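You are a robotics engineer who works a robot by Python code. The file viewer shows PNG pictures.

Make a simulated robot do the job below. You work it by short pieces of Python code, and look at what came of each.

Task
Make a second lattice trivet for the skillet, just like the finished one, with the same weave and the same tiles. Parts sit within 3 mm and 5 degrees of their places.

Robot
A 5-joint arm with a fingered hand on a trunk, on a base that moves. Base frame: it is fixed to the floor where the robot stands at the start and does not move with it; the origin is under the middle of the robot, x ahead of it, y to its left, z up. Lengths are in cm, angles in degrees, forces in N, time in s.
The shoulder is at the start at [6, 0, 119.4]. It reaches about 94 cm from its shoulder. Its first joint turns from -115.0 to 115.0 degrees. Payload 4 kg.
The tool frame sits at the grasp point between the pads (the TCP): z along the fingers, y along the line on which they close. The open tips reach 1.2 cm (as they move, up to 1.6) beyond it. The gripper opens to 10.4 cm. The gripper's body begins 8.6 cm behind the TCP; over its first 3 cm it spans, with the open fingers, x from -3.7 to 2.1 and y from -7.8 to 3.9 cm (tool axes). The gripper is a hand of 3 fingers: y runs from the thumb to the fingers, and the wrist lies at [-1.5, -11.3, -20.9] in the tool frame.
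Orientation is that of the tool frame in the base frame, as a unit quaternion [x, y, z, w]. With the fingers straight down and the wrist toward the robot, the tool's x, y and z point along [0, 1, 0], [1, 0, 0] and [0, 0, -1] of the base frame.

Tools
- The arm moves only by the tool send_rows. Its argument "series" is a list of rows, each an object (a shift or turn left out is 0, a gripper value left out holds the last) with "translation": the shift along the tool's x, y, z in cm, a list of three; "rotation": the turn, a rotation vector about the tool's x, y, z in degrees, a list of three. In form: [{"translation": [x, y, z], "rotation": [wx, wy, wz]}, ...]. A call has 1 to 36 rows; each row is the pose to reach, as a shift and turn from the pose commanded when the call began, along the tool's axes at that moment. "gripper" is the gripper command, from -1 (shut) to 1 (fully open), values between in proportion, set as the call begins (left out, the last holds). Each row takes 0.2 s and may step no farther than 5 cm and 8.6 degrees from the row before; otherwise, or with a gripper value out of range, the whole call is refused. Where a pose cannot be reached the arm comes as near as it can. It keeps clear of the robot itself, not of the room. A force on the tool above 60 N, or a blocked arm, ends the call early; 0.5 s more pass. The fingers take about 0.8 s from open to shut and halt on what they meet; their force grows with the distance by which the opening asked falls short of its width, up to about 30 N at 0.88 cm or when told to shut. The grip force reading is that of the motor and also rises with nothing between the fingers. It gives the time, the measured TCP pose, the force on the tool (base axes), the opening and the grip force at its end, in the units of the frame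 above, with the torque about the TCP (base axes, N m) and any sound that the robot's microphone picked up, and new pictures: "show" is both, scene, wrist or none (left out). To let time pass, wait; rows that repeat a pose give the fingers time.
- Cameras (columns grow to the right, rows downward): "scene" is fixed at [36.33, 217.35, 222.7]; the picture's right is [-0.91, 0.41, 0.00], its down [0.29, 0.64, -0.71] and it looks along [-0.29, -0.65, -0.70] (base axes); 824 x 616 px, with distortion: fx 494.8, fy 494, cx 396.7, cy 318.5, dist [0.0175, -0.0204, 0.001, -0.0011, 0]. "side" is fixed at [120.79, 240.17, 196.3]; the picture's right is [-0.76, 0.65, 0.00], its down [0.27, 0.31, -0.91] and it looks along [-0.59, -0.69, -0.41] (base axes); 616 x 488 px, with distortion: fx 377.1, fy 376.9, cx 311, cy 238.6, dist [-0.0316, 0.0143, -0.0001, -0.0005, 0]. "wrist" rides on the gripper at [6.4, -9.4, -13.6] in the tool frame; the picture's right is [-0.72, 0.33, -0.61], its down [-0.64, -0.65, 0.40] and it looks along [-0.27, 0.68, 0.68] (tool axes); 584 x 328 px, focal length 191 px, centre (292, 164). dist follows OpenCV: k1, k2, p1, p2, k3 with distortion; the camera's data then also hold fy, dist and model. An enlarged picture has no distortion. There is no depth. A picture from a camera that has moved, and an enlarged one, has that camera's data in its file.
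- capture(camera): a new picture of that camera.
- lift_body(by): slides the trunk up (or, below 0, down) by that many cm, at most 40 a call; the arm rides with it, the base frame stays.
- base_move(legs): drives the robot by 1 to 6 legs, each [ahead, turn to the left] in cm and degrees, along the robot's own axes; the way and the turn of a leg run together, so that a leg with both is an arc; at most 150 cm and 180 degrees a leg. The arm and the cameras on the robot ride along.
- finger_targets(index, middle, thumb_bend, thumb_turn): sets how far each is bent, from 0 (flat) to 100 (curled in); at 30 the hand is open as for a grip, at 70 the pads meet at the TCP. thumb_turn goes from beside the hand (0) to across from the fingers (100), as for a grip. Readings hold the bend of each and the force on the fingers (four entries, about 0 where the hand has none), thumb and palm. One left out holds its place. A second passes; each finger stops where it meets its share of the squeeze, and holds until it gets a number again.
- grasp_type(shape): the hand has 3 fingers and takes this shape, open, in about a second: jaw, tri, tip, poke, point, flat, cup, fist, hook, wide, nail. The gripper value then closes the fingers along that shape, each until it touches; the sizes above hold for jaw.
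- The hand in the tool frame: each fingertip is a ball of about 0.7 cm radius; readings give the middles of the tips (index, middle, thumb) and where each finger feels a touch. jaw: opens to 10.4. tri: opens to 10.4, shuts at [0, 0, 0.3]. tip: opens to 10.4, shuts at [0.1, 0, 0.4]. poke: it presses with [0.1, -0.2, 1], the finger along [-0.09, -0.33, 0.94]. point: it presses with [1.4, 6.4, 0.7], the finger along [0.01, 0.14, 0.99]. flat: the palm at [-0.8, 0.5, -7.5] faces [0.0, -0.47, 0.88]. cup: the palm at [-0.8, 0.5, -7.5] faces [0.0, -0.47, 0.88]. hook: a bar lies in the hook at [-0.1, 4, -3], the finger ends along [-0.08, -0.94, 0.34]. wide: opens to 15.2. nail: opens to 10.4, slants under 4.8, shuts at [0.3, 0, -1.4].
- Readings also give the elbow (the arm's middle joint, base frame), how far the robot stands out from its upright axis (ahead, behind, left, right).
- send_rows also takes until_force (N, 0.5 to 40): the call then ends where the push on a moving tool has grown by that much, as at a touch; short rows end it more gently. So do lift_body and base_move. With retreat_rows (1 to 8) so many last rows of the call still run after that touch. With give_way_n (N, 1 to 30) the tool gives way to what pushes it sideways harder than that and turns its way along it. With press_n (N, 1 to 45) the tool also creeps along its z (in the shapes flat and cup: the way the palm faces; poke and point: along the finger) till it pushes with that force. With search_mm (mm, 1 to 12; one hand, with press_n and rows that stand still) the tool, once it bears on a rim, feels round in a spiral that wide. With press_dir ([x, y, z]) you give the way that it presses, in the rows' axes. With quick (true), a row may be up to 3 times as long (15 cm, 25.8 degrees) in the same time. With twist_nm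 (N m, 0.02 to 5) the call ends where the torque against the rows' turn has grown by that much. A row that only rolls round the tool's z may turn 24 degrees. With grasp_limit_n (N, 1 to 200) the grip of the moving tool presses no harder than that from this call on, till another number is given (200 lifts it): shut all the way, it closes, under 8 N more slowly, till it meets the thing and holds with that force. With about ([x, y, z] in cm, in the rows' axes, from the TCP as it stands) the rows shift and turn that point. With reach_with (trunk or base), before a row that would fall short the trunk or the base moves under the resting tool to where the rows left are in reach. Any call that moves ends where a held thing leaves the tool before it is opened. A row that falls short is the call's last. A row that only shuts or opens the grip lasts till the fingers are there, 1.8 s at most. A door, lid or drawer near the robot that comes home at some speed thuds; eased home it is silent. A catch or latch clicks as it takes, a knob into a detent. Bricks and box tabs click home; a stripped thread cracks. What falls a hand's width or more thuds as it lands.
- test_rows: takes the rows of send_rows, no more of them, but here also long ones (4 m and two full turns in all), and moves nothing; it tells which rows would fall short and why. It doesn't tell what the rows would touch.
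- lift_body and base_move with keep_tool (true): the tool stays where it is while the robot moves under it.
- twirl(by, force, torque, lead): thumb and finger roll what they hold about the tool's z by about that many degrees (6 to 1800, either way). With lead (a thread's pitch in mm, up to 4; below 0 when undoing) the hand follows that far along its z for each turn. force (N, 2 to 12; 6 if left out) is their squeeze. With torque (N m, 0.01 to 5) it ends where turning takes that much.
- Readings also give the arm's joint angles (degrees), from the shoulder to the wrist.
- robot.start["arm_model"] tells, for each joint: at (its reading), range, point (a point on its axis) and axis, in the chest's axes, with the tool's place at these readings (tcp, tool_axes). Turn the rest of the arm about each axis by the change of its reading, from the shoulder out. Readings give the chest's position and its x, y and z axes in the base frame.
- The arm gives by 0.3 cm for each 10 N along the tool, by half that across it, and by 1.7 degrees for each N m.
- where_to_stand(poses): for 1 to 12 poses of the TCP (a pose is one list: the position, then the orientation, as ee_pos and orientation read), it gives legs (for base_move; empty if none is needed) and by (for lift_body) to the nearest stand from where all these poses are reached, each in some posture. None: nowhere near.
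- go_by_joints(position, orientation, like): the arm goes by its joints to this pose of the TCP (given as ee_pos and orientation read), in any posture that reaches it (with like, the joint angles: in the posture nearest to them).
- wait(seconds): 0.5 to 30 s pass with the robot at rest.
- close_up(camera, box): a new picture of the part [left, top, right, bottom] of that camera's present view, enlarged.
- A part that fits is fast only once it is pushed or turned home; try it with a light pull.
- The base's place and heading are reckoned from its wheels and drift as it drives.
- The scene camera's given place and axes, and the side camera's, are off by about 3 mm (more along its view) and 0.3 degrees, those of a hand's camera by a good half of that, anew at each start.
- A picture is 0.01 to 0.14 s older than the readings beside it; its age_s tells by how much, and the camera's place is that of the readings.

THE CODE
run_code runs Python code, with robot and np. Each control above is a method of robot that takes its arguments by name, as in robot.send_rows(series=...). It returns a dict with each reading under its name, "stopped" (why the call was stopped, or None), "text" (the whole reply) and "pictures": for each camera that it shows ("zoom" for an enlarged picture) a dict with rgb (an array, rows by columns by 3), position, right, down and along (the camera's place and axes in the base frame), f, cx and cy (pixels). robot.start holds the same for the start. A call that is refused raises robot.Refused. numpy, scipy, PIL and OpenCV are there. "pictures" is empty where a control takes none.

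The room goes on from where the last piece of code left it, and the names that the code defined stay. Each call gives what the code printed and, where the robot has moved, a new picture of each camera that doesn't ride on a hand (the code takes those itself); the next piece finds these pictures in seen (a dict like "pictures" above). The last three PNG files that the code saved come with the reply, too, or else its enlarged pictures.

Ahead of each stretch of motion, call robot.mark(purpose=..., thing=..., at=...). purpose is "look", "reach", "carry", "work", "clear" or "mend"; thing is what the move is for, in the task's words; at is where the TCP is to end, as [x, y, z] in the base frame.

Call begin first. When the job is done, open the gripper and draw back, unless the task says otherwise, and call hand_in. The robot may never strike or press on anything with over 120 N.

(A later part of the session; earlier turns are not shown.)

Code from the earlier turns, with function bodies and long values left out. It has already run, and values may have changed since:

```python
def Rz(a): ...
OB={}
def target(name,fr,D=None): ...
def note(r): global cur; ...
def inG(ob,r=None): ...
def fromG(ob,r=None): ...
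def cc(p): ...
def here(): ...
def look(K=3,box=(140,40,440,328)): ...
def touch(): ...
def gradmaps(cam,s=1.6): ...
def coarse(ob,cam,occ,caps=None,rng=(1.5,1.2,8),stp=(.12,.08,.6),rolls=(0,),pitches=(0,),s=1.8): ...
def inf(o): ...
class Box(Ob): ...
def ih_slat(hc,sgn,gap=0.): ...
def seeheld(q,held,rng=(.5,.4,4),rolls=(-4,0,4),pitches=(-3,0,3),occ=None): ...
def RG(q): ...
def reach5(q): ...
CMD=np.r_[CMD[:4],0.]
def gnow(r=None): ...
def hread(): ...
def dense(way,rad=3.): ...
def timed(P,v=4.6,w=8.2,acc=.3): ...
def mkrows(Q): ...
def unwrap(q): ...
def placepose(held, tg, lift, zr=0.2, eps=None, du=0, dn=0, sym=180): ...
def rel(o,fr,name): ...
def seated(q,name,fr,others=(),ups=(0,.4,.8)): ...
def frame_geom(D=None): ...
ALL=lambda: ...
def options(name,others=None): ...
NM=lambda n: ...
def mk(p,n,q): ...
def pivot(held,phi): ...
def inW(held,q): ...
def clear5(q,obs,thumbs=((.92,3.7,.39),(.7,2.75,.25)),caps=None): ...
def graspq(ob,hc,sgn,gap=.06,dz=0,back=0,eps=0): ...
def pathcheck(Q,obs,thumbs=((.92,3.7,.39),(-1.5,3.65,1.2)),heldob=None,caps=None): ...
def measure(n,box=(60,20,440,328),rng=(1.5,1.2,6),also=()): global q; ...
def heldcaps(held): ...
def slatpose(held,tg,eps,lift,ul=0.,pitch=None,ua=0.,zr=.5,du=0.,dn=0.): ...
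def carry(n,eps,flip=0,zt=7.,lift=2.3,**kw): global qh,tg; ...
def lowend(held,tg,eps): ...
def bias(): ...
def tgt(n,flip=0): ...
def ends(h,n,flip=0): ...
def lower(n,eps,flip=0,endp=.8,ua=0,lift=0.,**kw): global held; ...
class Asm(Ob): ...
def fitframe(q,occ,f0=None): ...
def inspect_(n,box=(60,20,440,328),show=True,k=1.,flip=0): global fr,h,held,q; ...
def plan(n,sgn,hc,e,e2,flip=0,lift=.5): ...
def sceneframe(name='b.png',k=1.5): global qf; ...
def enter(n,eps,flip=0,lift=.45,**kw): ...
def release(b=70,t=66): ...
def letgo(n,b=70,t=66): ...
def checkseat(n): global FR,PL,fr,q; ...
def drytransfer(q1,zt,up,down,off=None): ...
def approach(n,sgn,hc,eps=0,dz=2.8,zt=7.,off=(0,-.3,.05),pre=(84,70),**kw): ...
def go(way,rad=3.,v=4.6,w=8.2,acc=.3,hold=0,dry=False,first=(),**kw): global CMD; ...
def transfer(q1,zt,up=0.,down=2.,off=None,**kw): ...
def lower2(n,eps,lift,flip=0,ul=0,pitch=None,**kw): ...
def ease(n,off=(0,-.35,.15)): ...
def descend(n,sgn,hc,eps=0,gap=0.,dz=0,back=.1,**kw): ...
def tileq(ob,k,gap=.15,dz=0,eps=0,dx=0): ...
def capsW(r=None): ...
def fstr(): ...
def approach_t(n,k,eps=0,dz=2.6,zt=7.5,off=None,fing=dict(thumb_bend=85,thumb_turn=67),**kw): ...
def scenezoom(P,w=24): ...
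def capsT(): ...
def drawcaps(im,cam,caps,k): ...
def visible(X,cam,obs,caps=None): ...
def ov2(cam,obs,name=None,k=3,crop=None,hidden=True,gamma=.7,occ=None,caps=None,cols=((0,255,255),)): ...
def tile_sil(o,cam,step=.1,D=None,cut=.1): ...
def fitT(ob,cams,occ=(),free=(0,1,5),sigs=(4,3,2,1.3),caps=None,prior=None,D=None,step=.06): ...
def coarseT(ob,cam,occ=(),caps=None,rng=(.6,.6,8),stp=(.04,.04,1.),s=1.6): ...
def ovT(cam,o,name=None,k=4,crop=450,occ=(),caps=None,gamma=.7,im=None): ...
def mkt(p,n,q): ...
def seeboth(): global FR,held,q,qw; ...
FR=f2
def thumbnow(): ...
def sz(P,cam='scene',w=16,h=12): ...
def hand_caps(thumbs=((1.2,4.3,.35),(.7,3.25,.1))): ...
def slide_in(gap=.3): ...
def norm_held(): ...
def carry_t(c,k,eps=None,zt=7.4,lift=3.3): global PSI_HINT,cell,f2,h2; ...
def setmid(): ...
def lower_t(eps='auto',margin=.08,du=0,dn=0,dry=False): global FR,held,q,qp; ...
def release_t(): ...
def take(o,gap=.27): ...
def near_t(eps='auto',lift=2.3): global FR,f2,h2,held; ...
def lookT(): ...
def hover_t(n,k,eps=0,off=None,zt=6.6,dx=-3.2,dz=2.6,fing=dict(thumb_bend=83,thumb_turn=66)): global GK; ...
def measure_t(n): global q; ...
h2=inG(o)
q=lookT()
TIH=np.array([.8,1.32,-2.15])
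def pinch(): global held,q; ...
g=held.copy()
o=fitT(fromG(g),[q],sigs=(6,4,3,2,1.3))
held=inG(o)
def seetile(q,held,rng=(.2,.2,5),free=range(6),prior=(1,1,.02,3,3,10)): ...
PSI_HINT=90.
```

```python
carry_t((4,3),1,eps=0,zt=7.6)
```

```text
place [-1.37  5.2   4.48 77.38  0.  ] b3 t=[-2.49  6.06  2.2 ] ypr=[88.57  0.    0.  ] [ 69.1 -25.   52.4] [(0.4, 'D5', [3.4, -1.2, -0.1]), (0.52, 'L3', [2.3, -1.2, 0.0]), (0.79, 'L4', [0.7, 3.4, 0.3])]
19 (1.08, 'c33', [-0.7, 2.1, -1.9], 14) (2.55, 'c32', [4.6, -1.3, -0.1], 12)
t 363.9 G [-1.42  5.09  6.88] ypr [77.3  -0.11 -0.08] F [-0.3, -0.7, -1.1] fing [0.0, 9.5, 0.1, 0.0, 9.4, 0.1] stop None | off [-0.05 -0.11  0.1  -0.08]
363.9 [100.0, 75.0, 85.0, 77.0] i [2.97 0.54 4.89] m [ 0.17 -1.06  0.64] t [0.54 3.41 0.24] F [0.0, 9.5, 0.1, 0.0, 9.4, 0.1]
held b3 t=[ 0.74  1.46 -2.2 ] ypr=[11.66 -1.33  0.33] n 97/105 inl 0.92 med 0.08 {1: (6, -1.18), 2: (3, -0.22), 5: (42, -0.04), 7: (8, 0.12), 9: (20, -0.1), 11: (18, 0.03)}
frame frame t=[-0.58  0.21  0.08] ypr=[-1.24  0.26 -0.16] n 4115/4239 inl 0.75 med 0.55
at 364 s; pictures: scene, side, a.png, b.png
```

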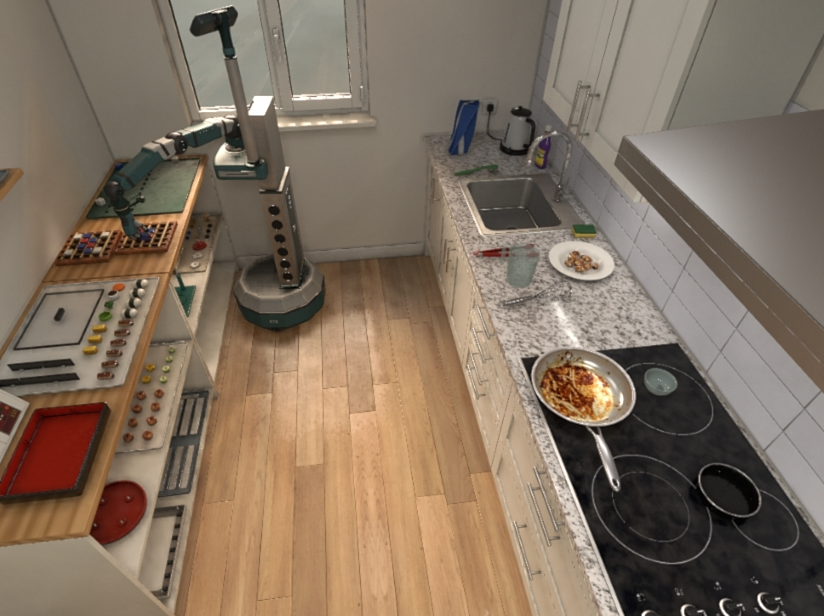

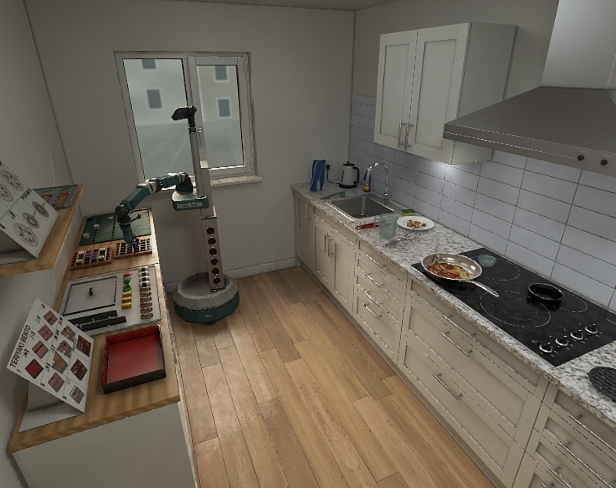

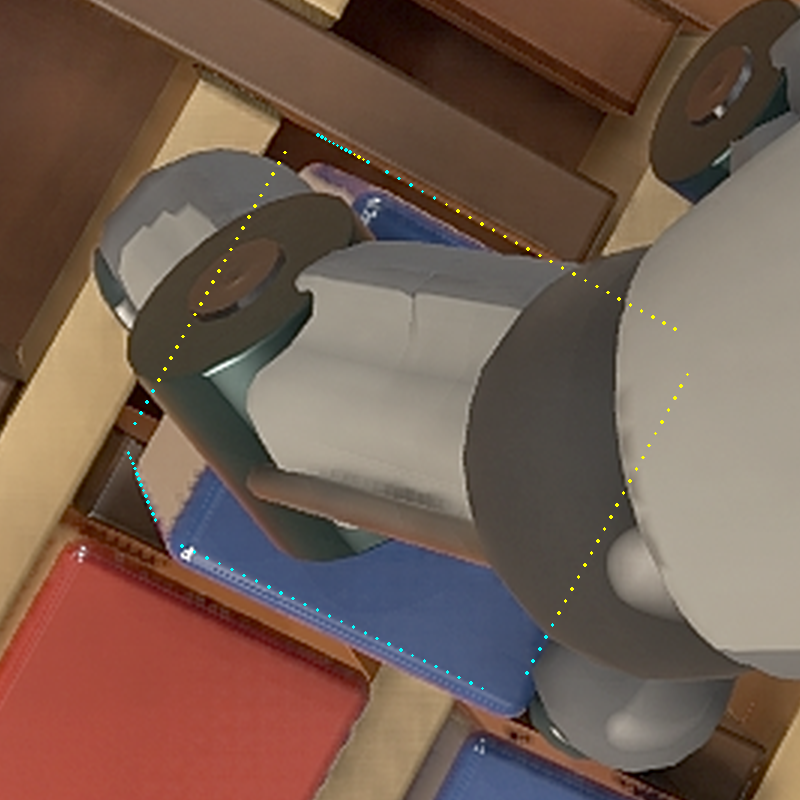

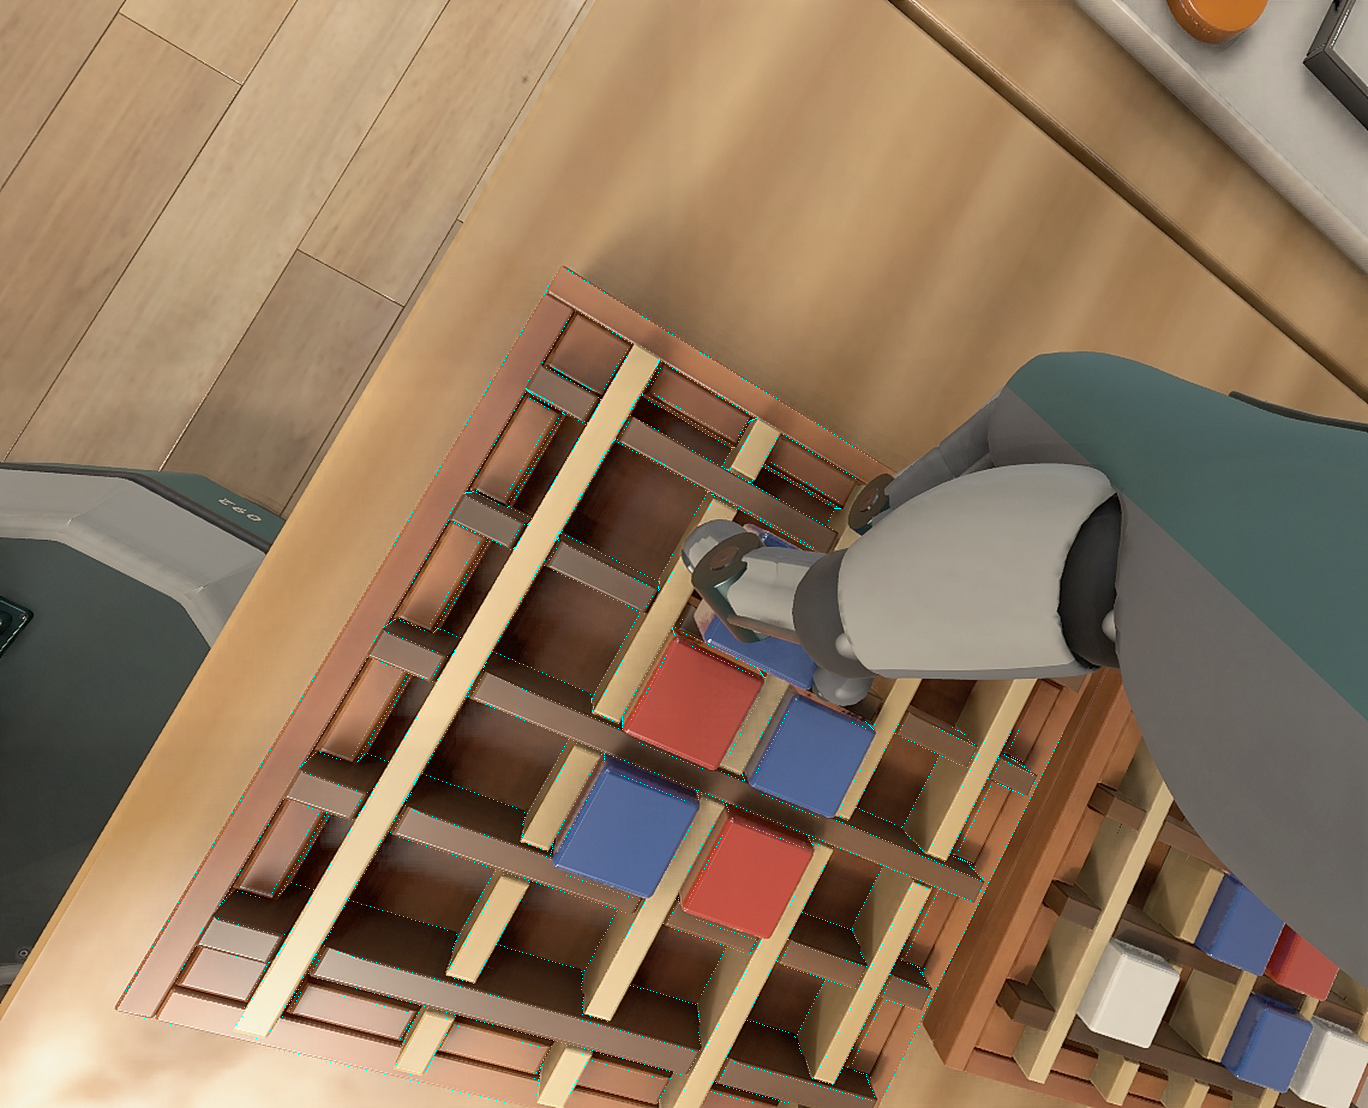

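```python
def refit(g,sigs=(2.5,2,1.3),prior=(1,1,.03,2,2,10)):
    global q,h2
    q=lookT(); o=fitT(fitT(fromG(g),[q],sigs=sigs),[q],free=range(6),prior=prior,sigs=(2,1.3)); h2=inG(o); print(h2,inf(o),o.info['edges']); ovT(q,o,'a.png',k=4,crop=520); return o
g=held.copy(); g.t[:2]+=[-.06,.04]; o=refit(g)
```

```text
b3 t=[ 0.62  1.25 -2.28] ypr=[11.84 -0.83  0.1 ] n 81/84 inl 0.93 med 0.15 {1: (7, 0.91), 2: (8, -0.04), 5: (42, 0.0), 7: (1, 0.52), 9: (22, 0.03), 11: (1, 1.34)}
at 364 s; pictures: a.png
```

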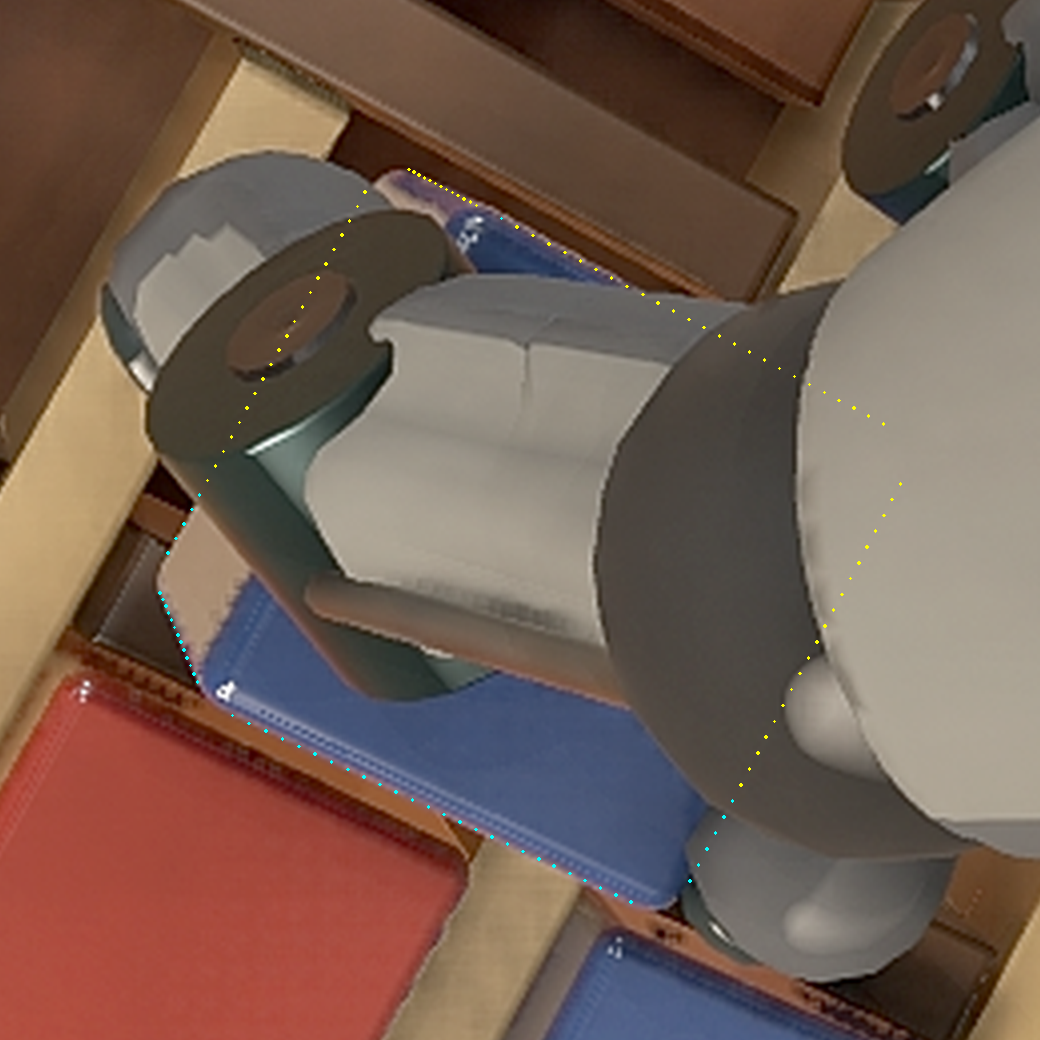

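```python
def seetile(q,held,rng=None,free=range(6),prior=(1,1,.03,2,2,10)):
    oc=fromG(held) if rng is None else coarseT(fromG(held),q,rng=rng)[0]
    return fitT(fitT(oc,[q],sigs=(4,3,2,1.3)),[q],free=free,prior=prior,sigs=(2,1.3))
h2.t[1]-=.02; f2=fitframe(qw,[fromG(h2)]); print(f2); lower_t(eps=0,margin=.12)
```

```text
frame t=[-0.58  0.21  0.08] ypr=[-1.24  0.25 -0.17]
lift 0.70 [-1.39  5.38  4.08 76.92  0.  ] b3 t=[-2.44  6.26  1.8 ] ypr=[88.76 -0.83  0.1 ] [(0.14, 'D5', [3.4, -1.2, -0.1]), (0.25, 'L3', [1.9, -1.2, 0.0]), (0.5, 'L4', [0.5, 3.4, 0.2])]
t 366.0 G [-1.42  5.35  4.03] ypr [76.83 -0.33 -0.06] F [-0.5, 0.2, 0.0] fing [0.0, 9.5, 0.1, 0.0, 9.4, 0.1] stop None | off [-0.03 -0.03 -0.05 -0.1 ]
366.0 [100.0, 75.0, 85.0, 77.0] i [2.97 0.54 4.89] m [ 0.17 -1.06  0.64] t [0.55 3.43 0.08] F [0.0, 9.5, 0.1, 0.0, 9.4, 0.1]
held b3 t=[ 0.64  1.25 -2.29] ypr=[11.19 -1.57 -0.15] | vs seat [-0.02  0.03  0.72] n 73/87 inl 0.96 med 0.07
at 366 s; pictures: scene, side, a.png
```

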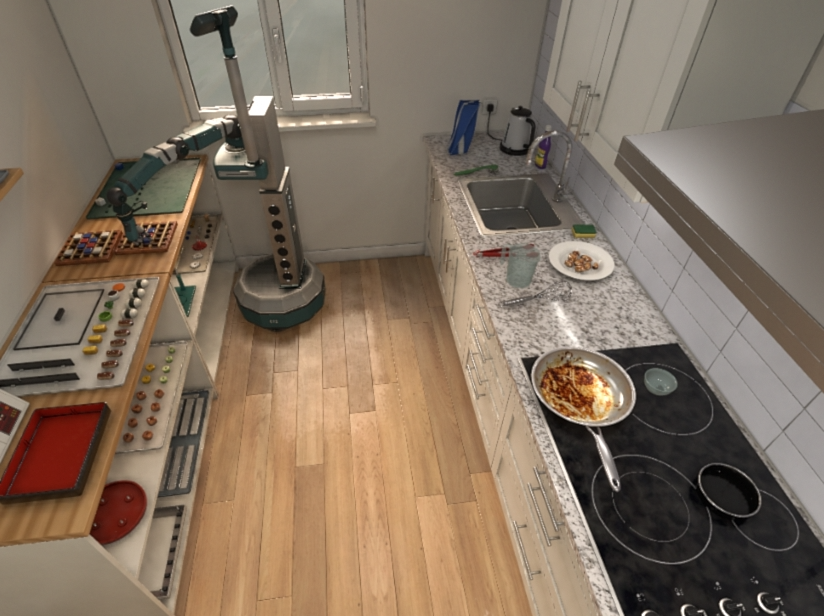

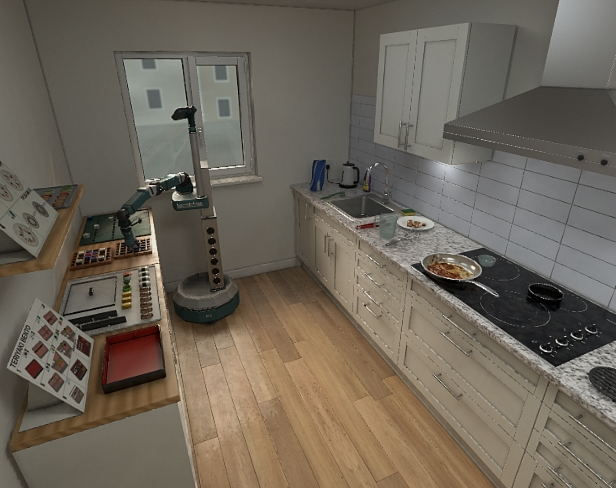

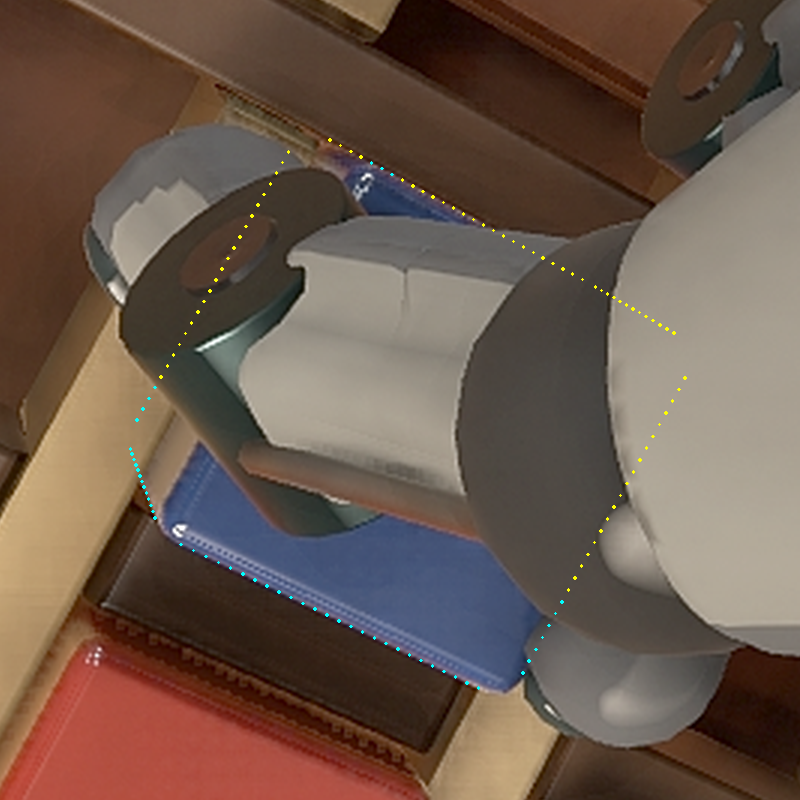

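```python
release_t()
```

```text
367.3 [100.0, 75.0, 35.0, 65.0] i [2.97 0.54 4.89] m [ 0.05 -0.88  0.7 ] t [-1.11  5.07  1.55] F [0.0, 2.1, 0.0, 0.1, 0.0, 0.0] [1.7, 0.2, 0.0] [None, array([ 1.4 ,  0.14, -0.05]), None]
at 367 s; pictures: scene, side, b.png
```

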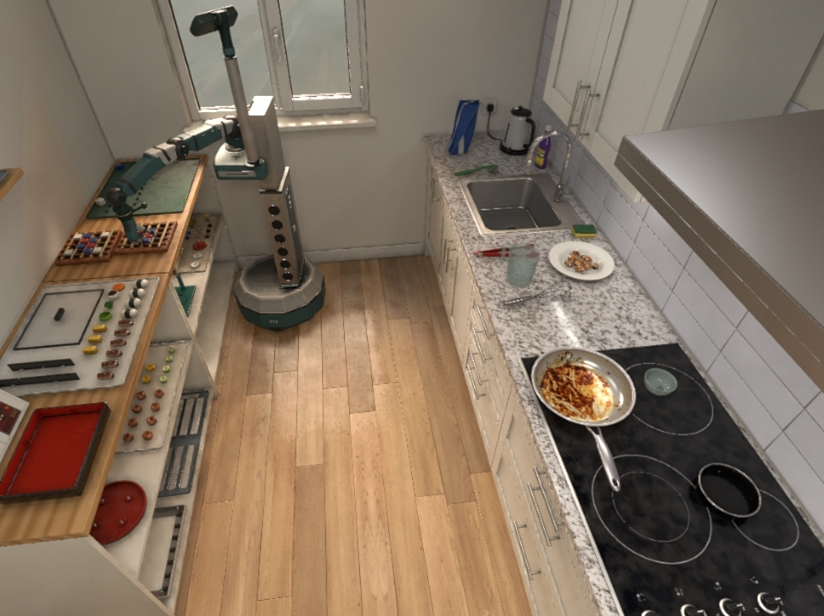

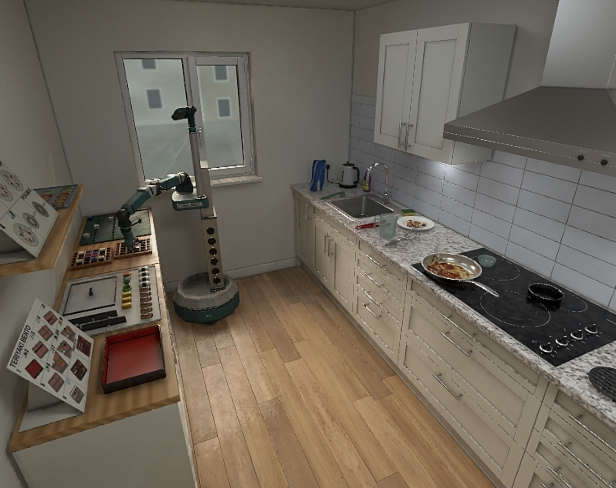

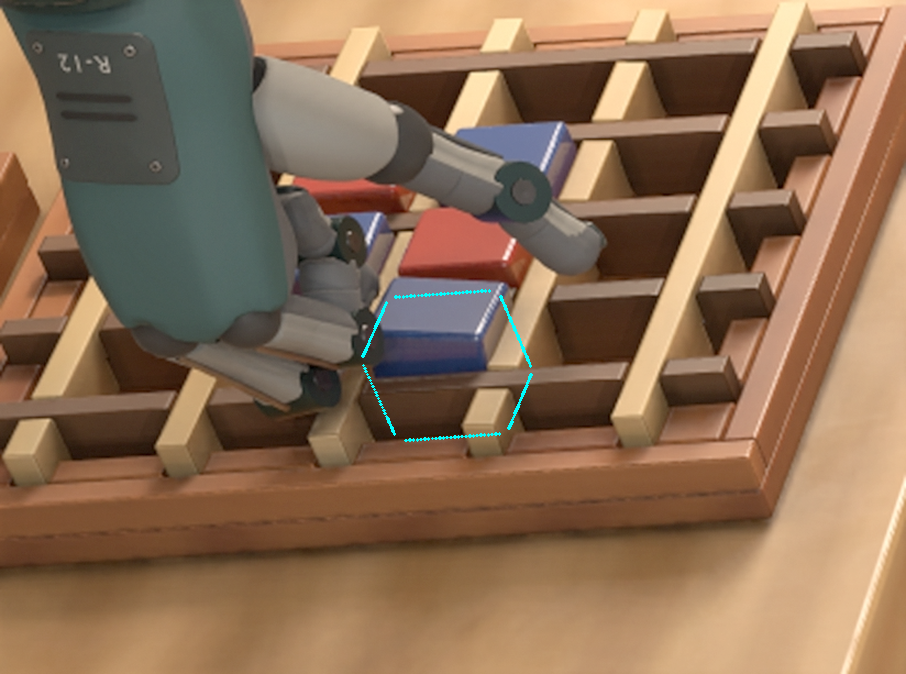

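```python
TIH=np.array([.9,1.32,-2.05]); TY=8.
hover_t('w4',1,off=(0,-.5,.05),fing=dict(thumb_bend=84,thumb_turn=63)); o=measure_t('w4'); sceneframe('b.png')
```

```text
24 rows, least room (1.72, 'c32', [4.5, -1.2, -0.1], 2)
t 372.6 G [  2.99 -74.94   4.78] ypr [67.41  0.02  0.1 ] F [-0.5, -0.2, 0.1] fing [0.0, 0.0, 0.0, 0.0, 0.0, 0.0] stop None | off [-0.03 -0.12 -0.17 -0.13]
372.6 [100.0, 75.0, 35.0, 63.0] i [2.97 0.54 4.89] m [ 0.11 -0.81  0.67] t [-2.38  5.47  2.51] F [0.0, 0.0, 0.0, 0.0, 0.0, 0.0]
373.9 [100.0, 75.0, 81.0, 67.0] i [2.97 0.54 4.89] m [ 0.11 -0.81  0.67] t [-0.25  4.57  0.61] F [0.1, 0.1, 0.0, 0.0, 0.1, 0.1] [-0.03 -0.09 -0.12 -0.13]
was [  0.78 -76.38   0.3 ] -14.46 now [  0.6  -76.37   0.72] -15.03 n 121/121 inl 1.00 med 0.06 [0.01 0.01 0.05 0.31] {8: (22, 0.01), 1: (42, -0.0), 4: (23, -0.0), 7: (34, -0.02)}
scene frame [-0.47 -0.08  0.08] -1.58 n 2164/2357 inl 0.64 med 0.77
at 374 s; pictures: scene, side, a.png, b.png
```

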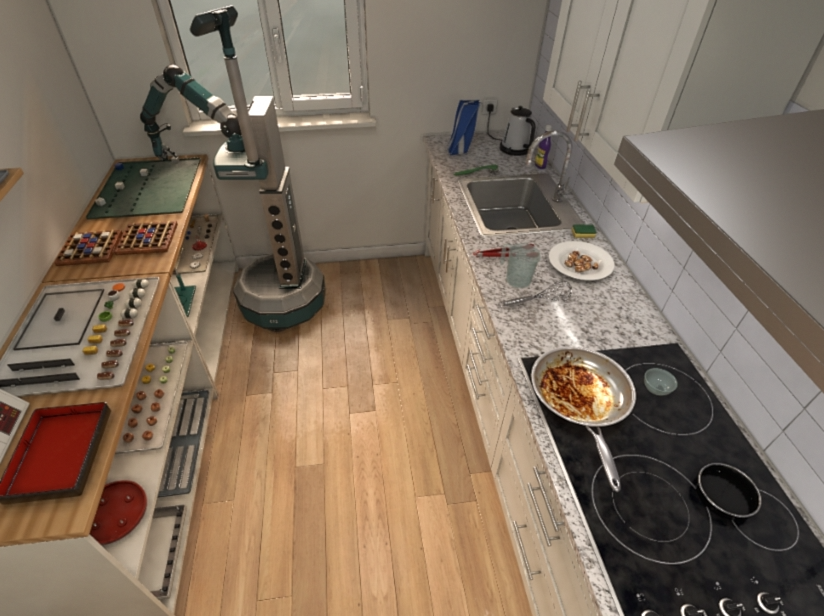

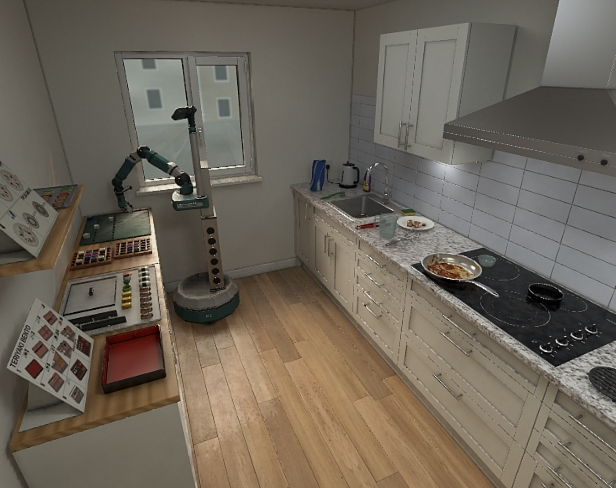

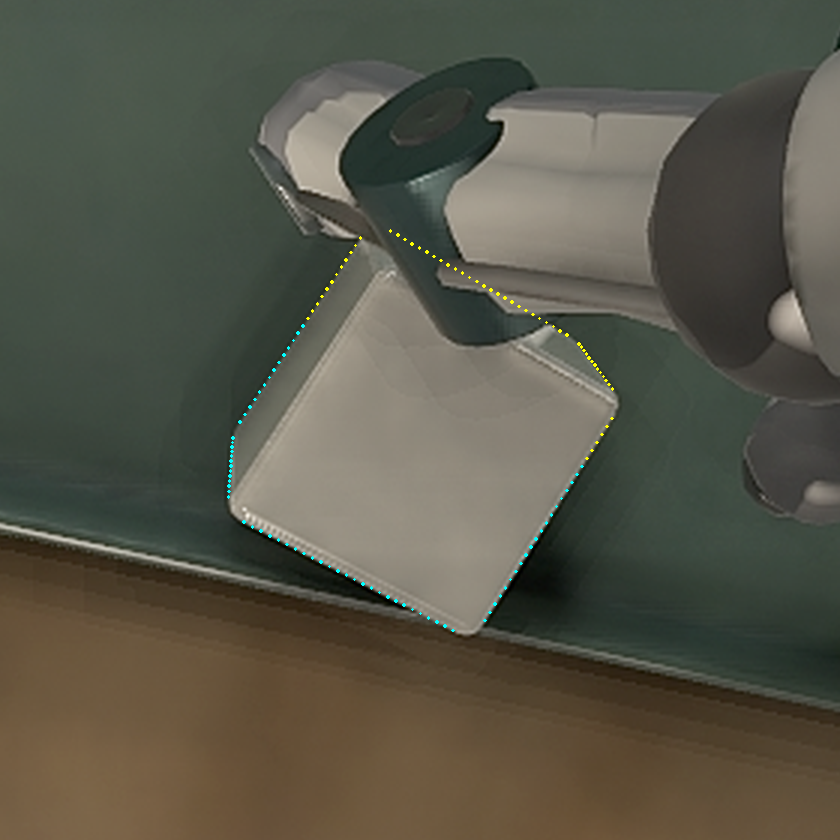

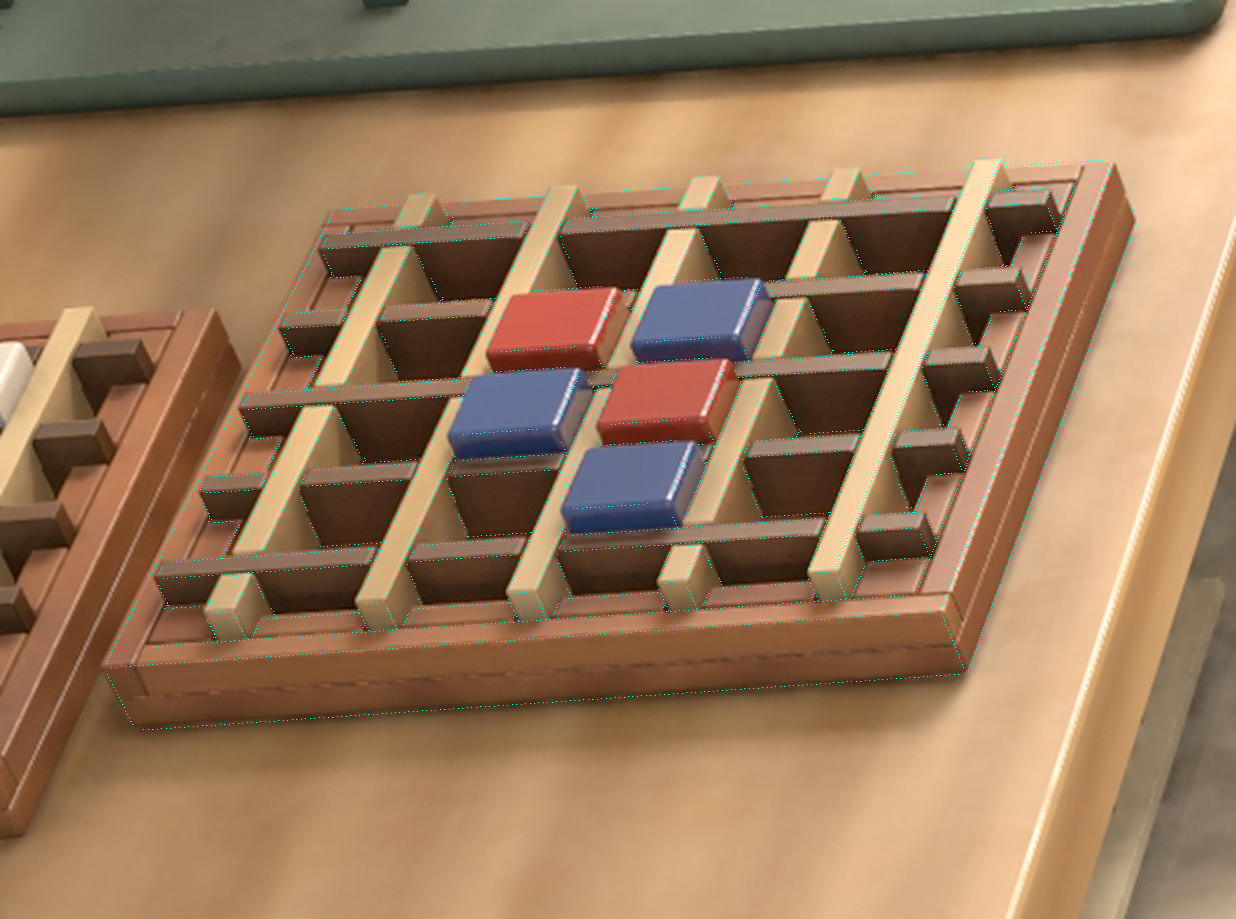

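```python
def pinch():
    global held,q
    n=GK[0]; note(robot.finger_targets(thumb_bend=87,thumb_turn=85)); print(fstr(),cur['ft_force'],touch()); setmid()
    g=inG(OB[n]); g.t[1]=TIH[1]; q=lookT(); o=seetile(q,g,rng=(.35,.35,7),prior=(1,1,.04,2,2,10)); held=inG(o); print('held',held,inf(o),o.info['edges']); ovT(q,o,'a.png',k=3,crop=420)
take(o,gap=.42)
```

```text
room (6.35, 'peg', [4.5, -1.1, -0.1], 0)
t 375.8 G [  1.81 -77.96   2.5 ] ypr [67.06 -0.09  0.02] F [0.0, -0.2, 0.1] fing [0.1, 0.0, 0.0, 0.0, 0.0, 0.0] stop None | off [-0.03 -0.04 -0.27  0.09]
375.8 [100.0, 75.0, 87.0, 69.0] i [2.97 0.54 4.89] m [ 0.11 -0.81  0.67] t [0.71 4.21 0.33] F [0.1, 0.0, 0.0, 0.0, 0.0, 0.0]
376.9 [100.0, 75.0, 87.0, 77.0] i [2.97 0.54 4.89] m [ 0.15 -0.96  0.7 ] t [0.57 3.43 0.09] F [0.0, 10.2, 0.0, 0.0, 10.7, 0.0] [-0.4, -0.3, 1.9] [None, array([ 1.63, -0.08,  0.  ]), array([0.65, 2.81, 0.55])]
held w4 t=[ 0.89  1.32 -1.98] ypr=[-79.34   0.08  -0.22] n 101/107 inl 1.00 med 0.07 {1: (42, -0.04), 3: (12, 0.11), 4: (3, 0.24), 8: (22, -0.0), 9: (22, -0.06)}
at 377 s; pictures: scene, side, a.png
```

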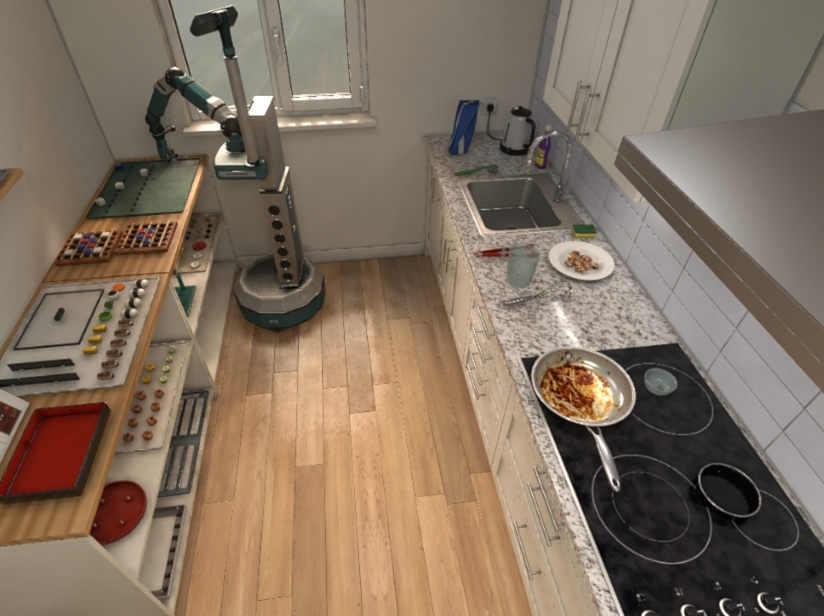

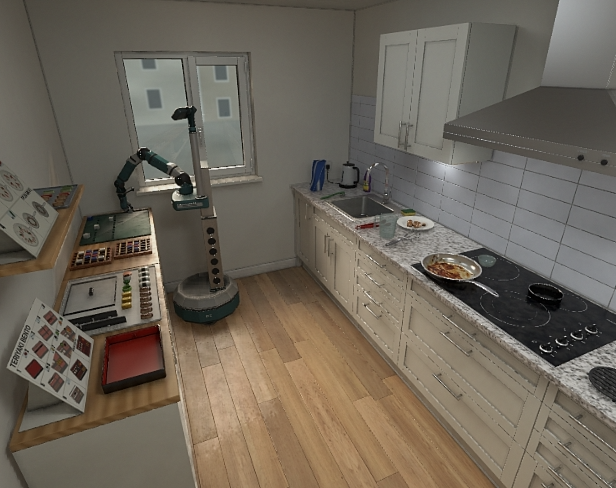

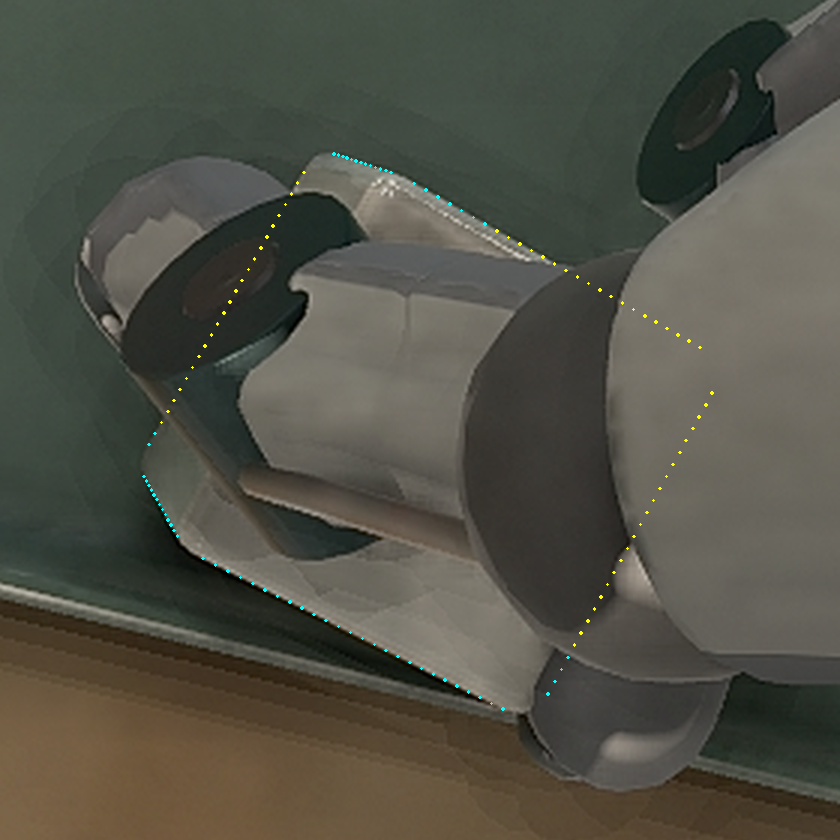

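```python
carry_t((4,4),2,eps=0,zt=7.5)
```

```text
place [ -5.3    7.45   4.08 168.1    0.  ] w4 t=[-6.44  6.34  2.1 ] ypr=[178.76   0.22   0.08] [  65.1 -108.5   59.7] [(0.11, 'L5', [3.8, -1.2, -0.1]), (0.26, 'D5', [2.7, -1.1, 0.0]), (0.34, 'D4', [0.6, 3.4, 0.1])]
24 (1.24, 'c43', [-0.4, 2.2, -1.6], 21) (2.35, 'D5', [4.6, -1.2, -0.1], 21)
t 382.1 G [-5.3   7.55  6.27] ypr [168.07   0.11  -0.19] F [-0.3, 0.3, -1.5] fing [0.0, 9.7, 0.1, 0.0, 9.9, 0.1] stop None | off [ 0.    0.1  -0.11 -0.04]
382.1 [100.0, 75.0, 86.0, 77.0] i [2.97 0.54 4.89] m [ 0.13 -0.86  0.65] t [0.57 3.43 0.09] F [0.0, 9.7, 0.1, 0.0, 9.9, 0.1]
held w4 t=[ 0.89  1.28 -2.17] ypr=[11.25 -0.03 -0.28] n 99/105 inl 0.92 med 0.12 {2: (3, -0.21), 5: (42, -0.0), 7: (10, -0.01), 9: (22, -0.07), 11: (22, 0.02)}
frame frame t=[-0.71 -0.07  0.2 ] ypr=[-1.27 -0.07 -0.26] n 4536/4719 inl 0.74 med 0.56
at 382 s; pictures: scene, side, a.png, b.png
```

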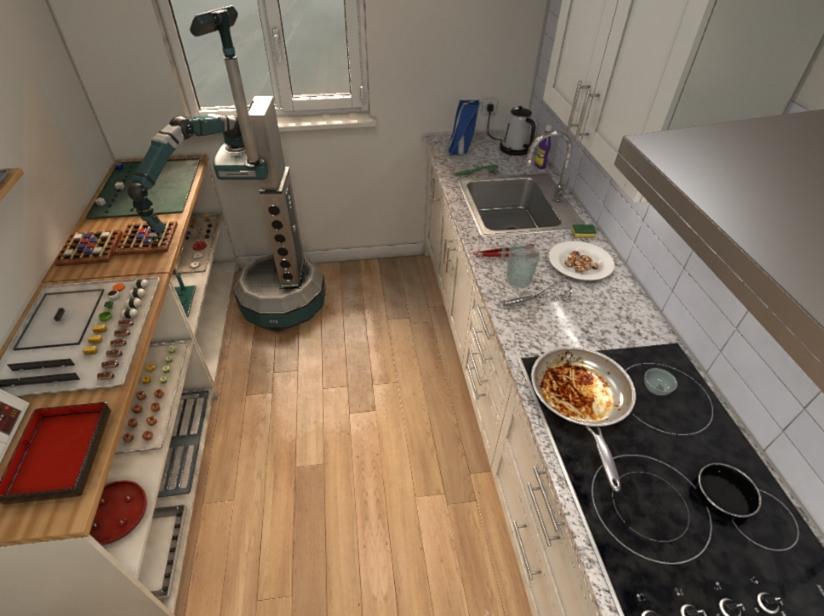

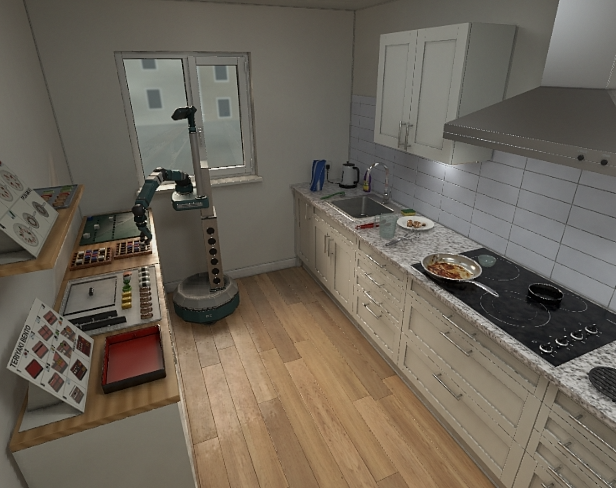

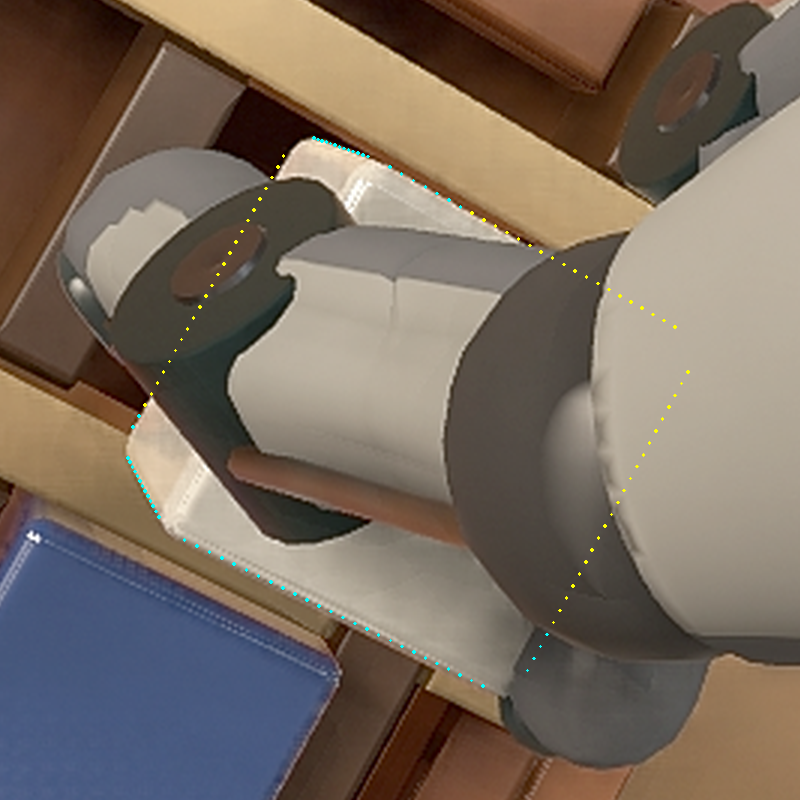

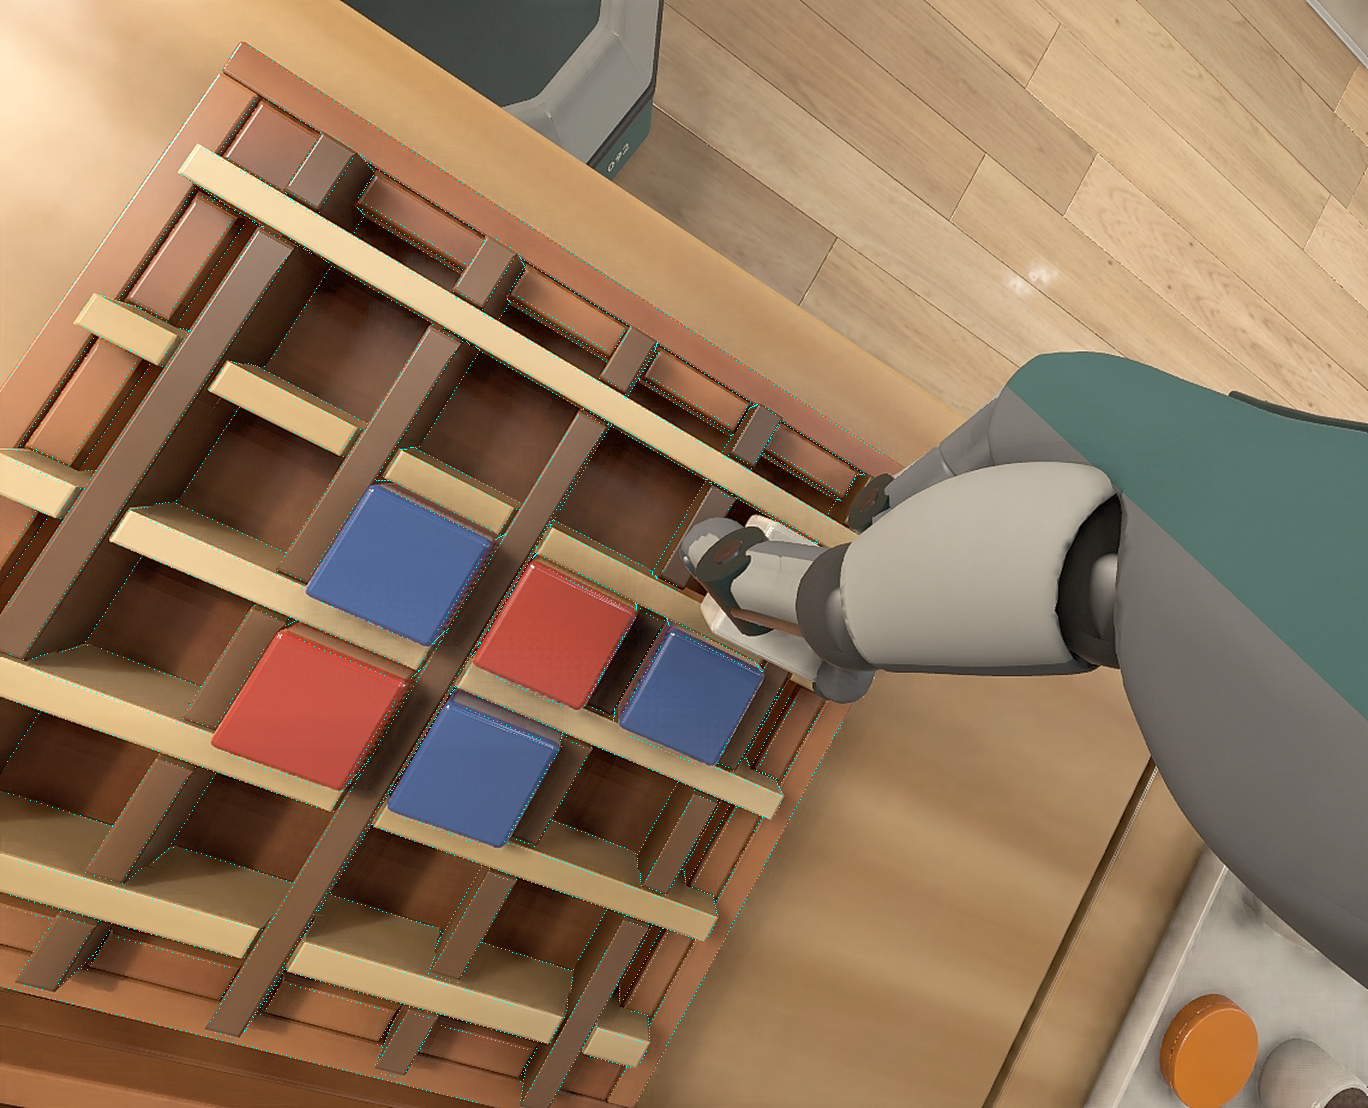

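```python
def put(eps='auto',b=.04,margin=.12):
    d=Rz(PSI_HINT)@[0,-b,0]; lower_t(eps=eps,margin=margin,du=d[0],dn=d[1])
    if cur['stopped'] or np.linalg.norm(cur['ft_force'][:2])>2 or cur['ft_force'][2]>1.5: print('not released'); return
    release_t()
put(eps=0)
```

```text
lift 0.85 [ -5.43   7.16   4.19 167.48   0.  ] w4 t=[-6.57  6.11  2.02] ypr=[178.73  -0.03  -0.28] [(0.14, 'L5', [3.8, -1.1, -0.1]), (0.25, 'D5', [2.6, -1.1, -0.0]), (0.37, 'D4', [0.6, 3.4, 0.1])]
t 384.0 G [-5.4  7.2  4.2] ypr [167.49   0.14  -0.39] F [-0.5, -0.4, -0.1] fing [0.1, 9.6, 0.1, 0.1, 9.8, 0.0] stop None | off [0.02 0.04 0.01 0.01]
384.0 [100.0, 75.0, 86.0, 77.0] i [2.97 0.54 4.89] m [ 0.13 -0.86  0.65] t [0.57 3.43 0.09] F [0.1, 9.6, 0.1, 0.1, 9.8, 0.0]
held w4 t=[ 0.89  1.27 -2.18] ypr=[11.22 -0.03 -0.38] | vs seat [0.   0.05 0.85] n 96/105 inl 0.93 med 0.15
385.3 [100.0, 75.0, 35.0, 64.0] i [2.97 0.54 4.89] m [ 0.13 -0.86  0.65] t [-1.26  5.06  1.6 ] F [0.1, 1.1, 0.0, 0.0, 0.0, 0.0] [0.1, 0.6, 0.4] [None, array([ 1.47,  0.01, -0.17]), None]
at 385 s; pictures: scene, side, a.png, b.png
```

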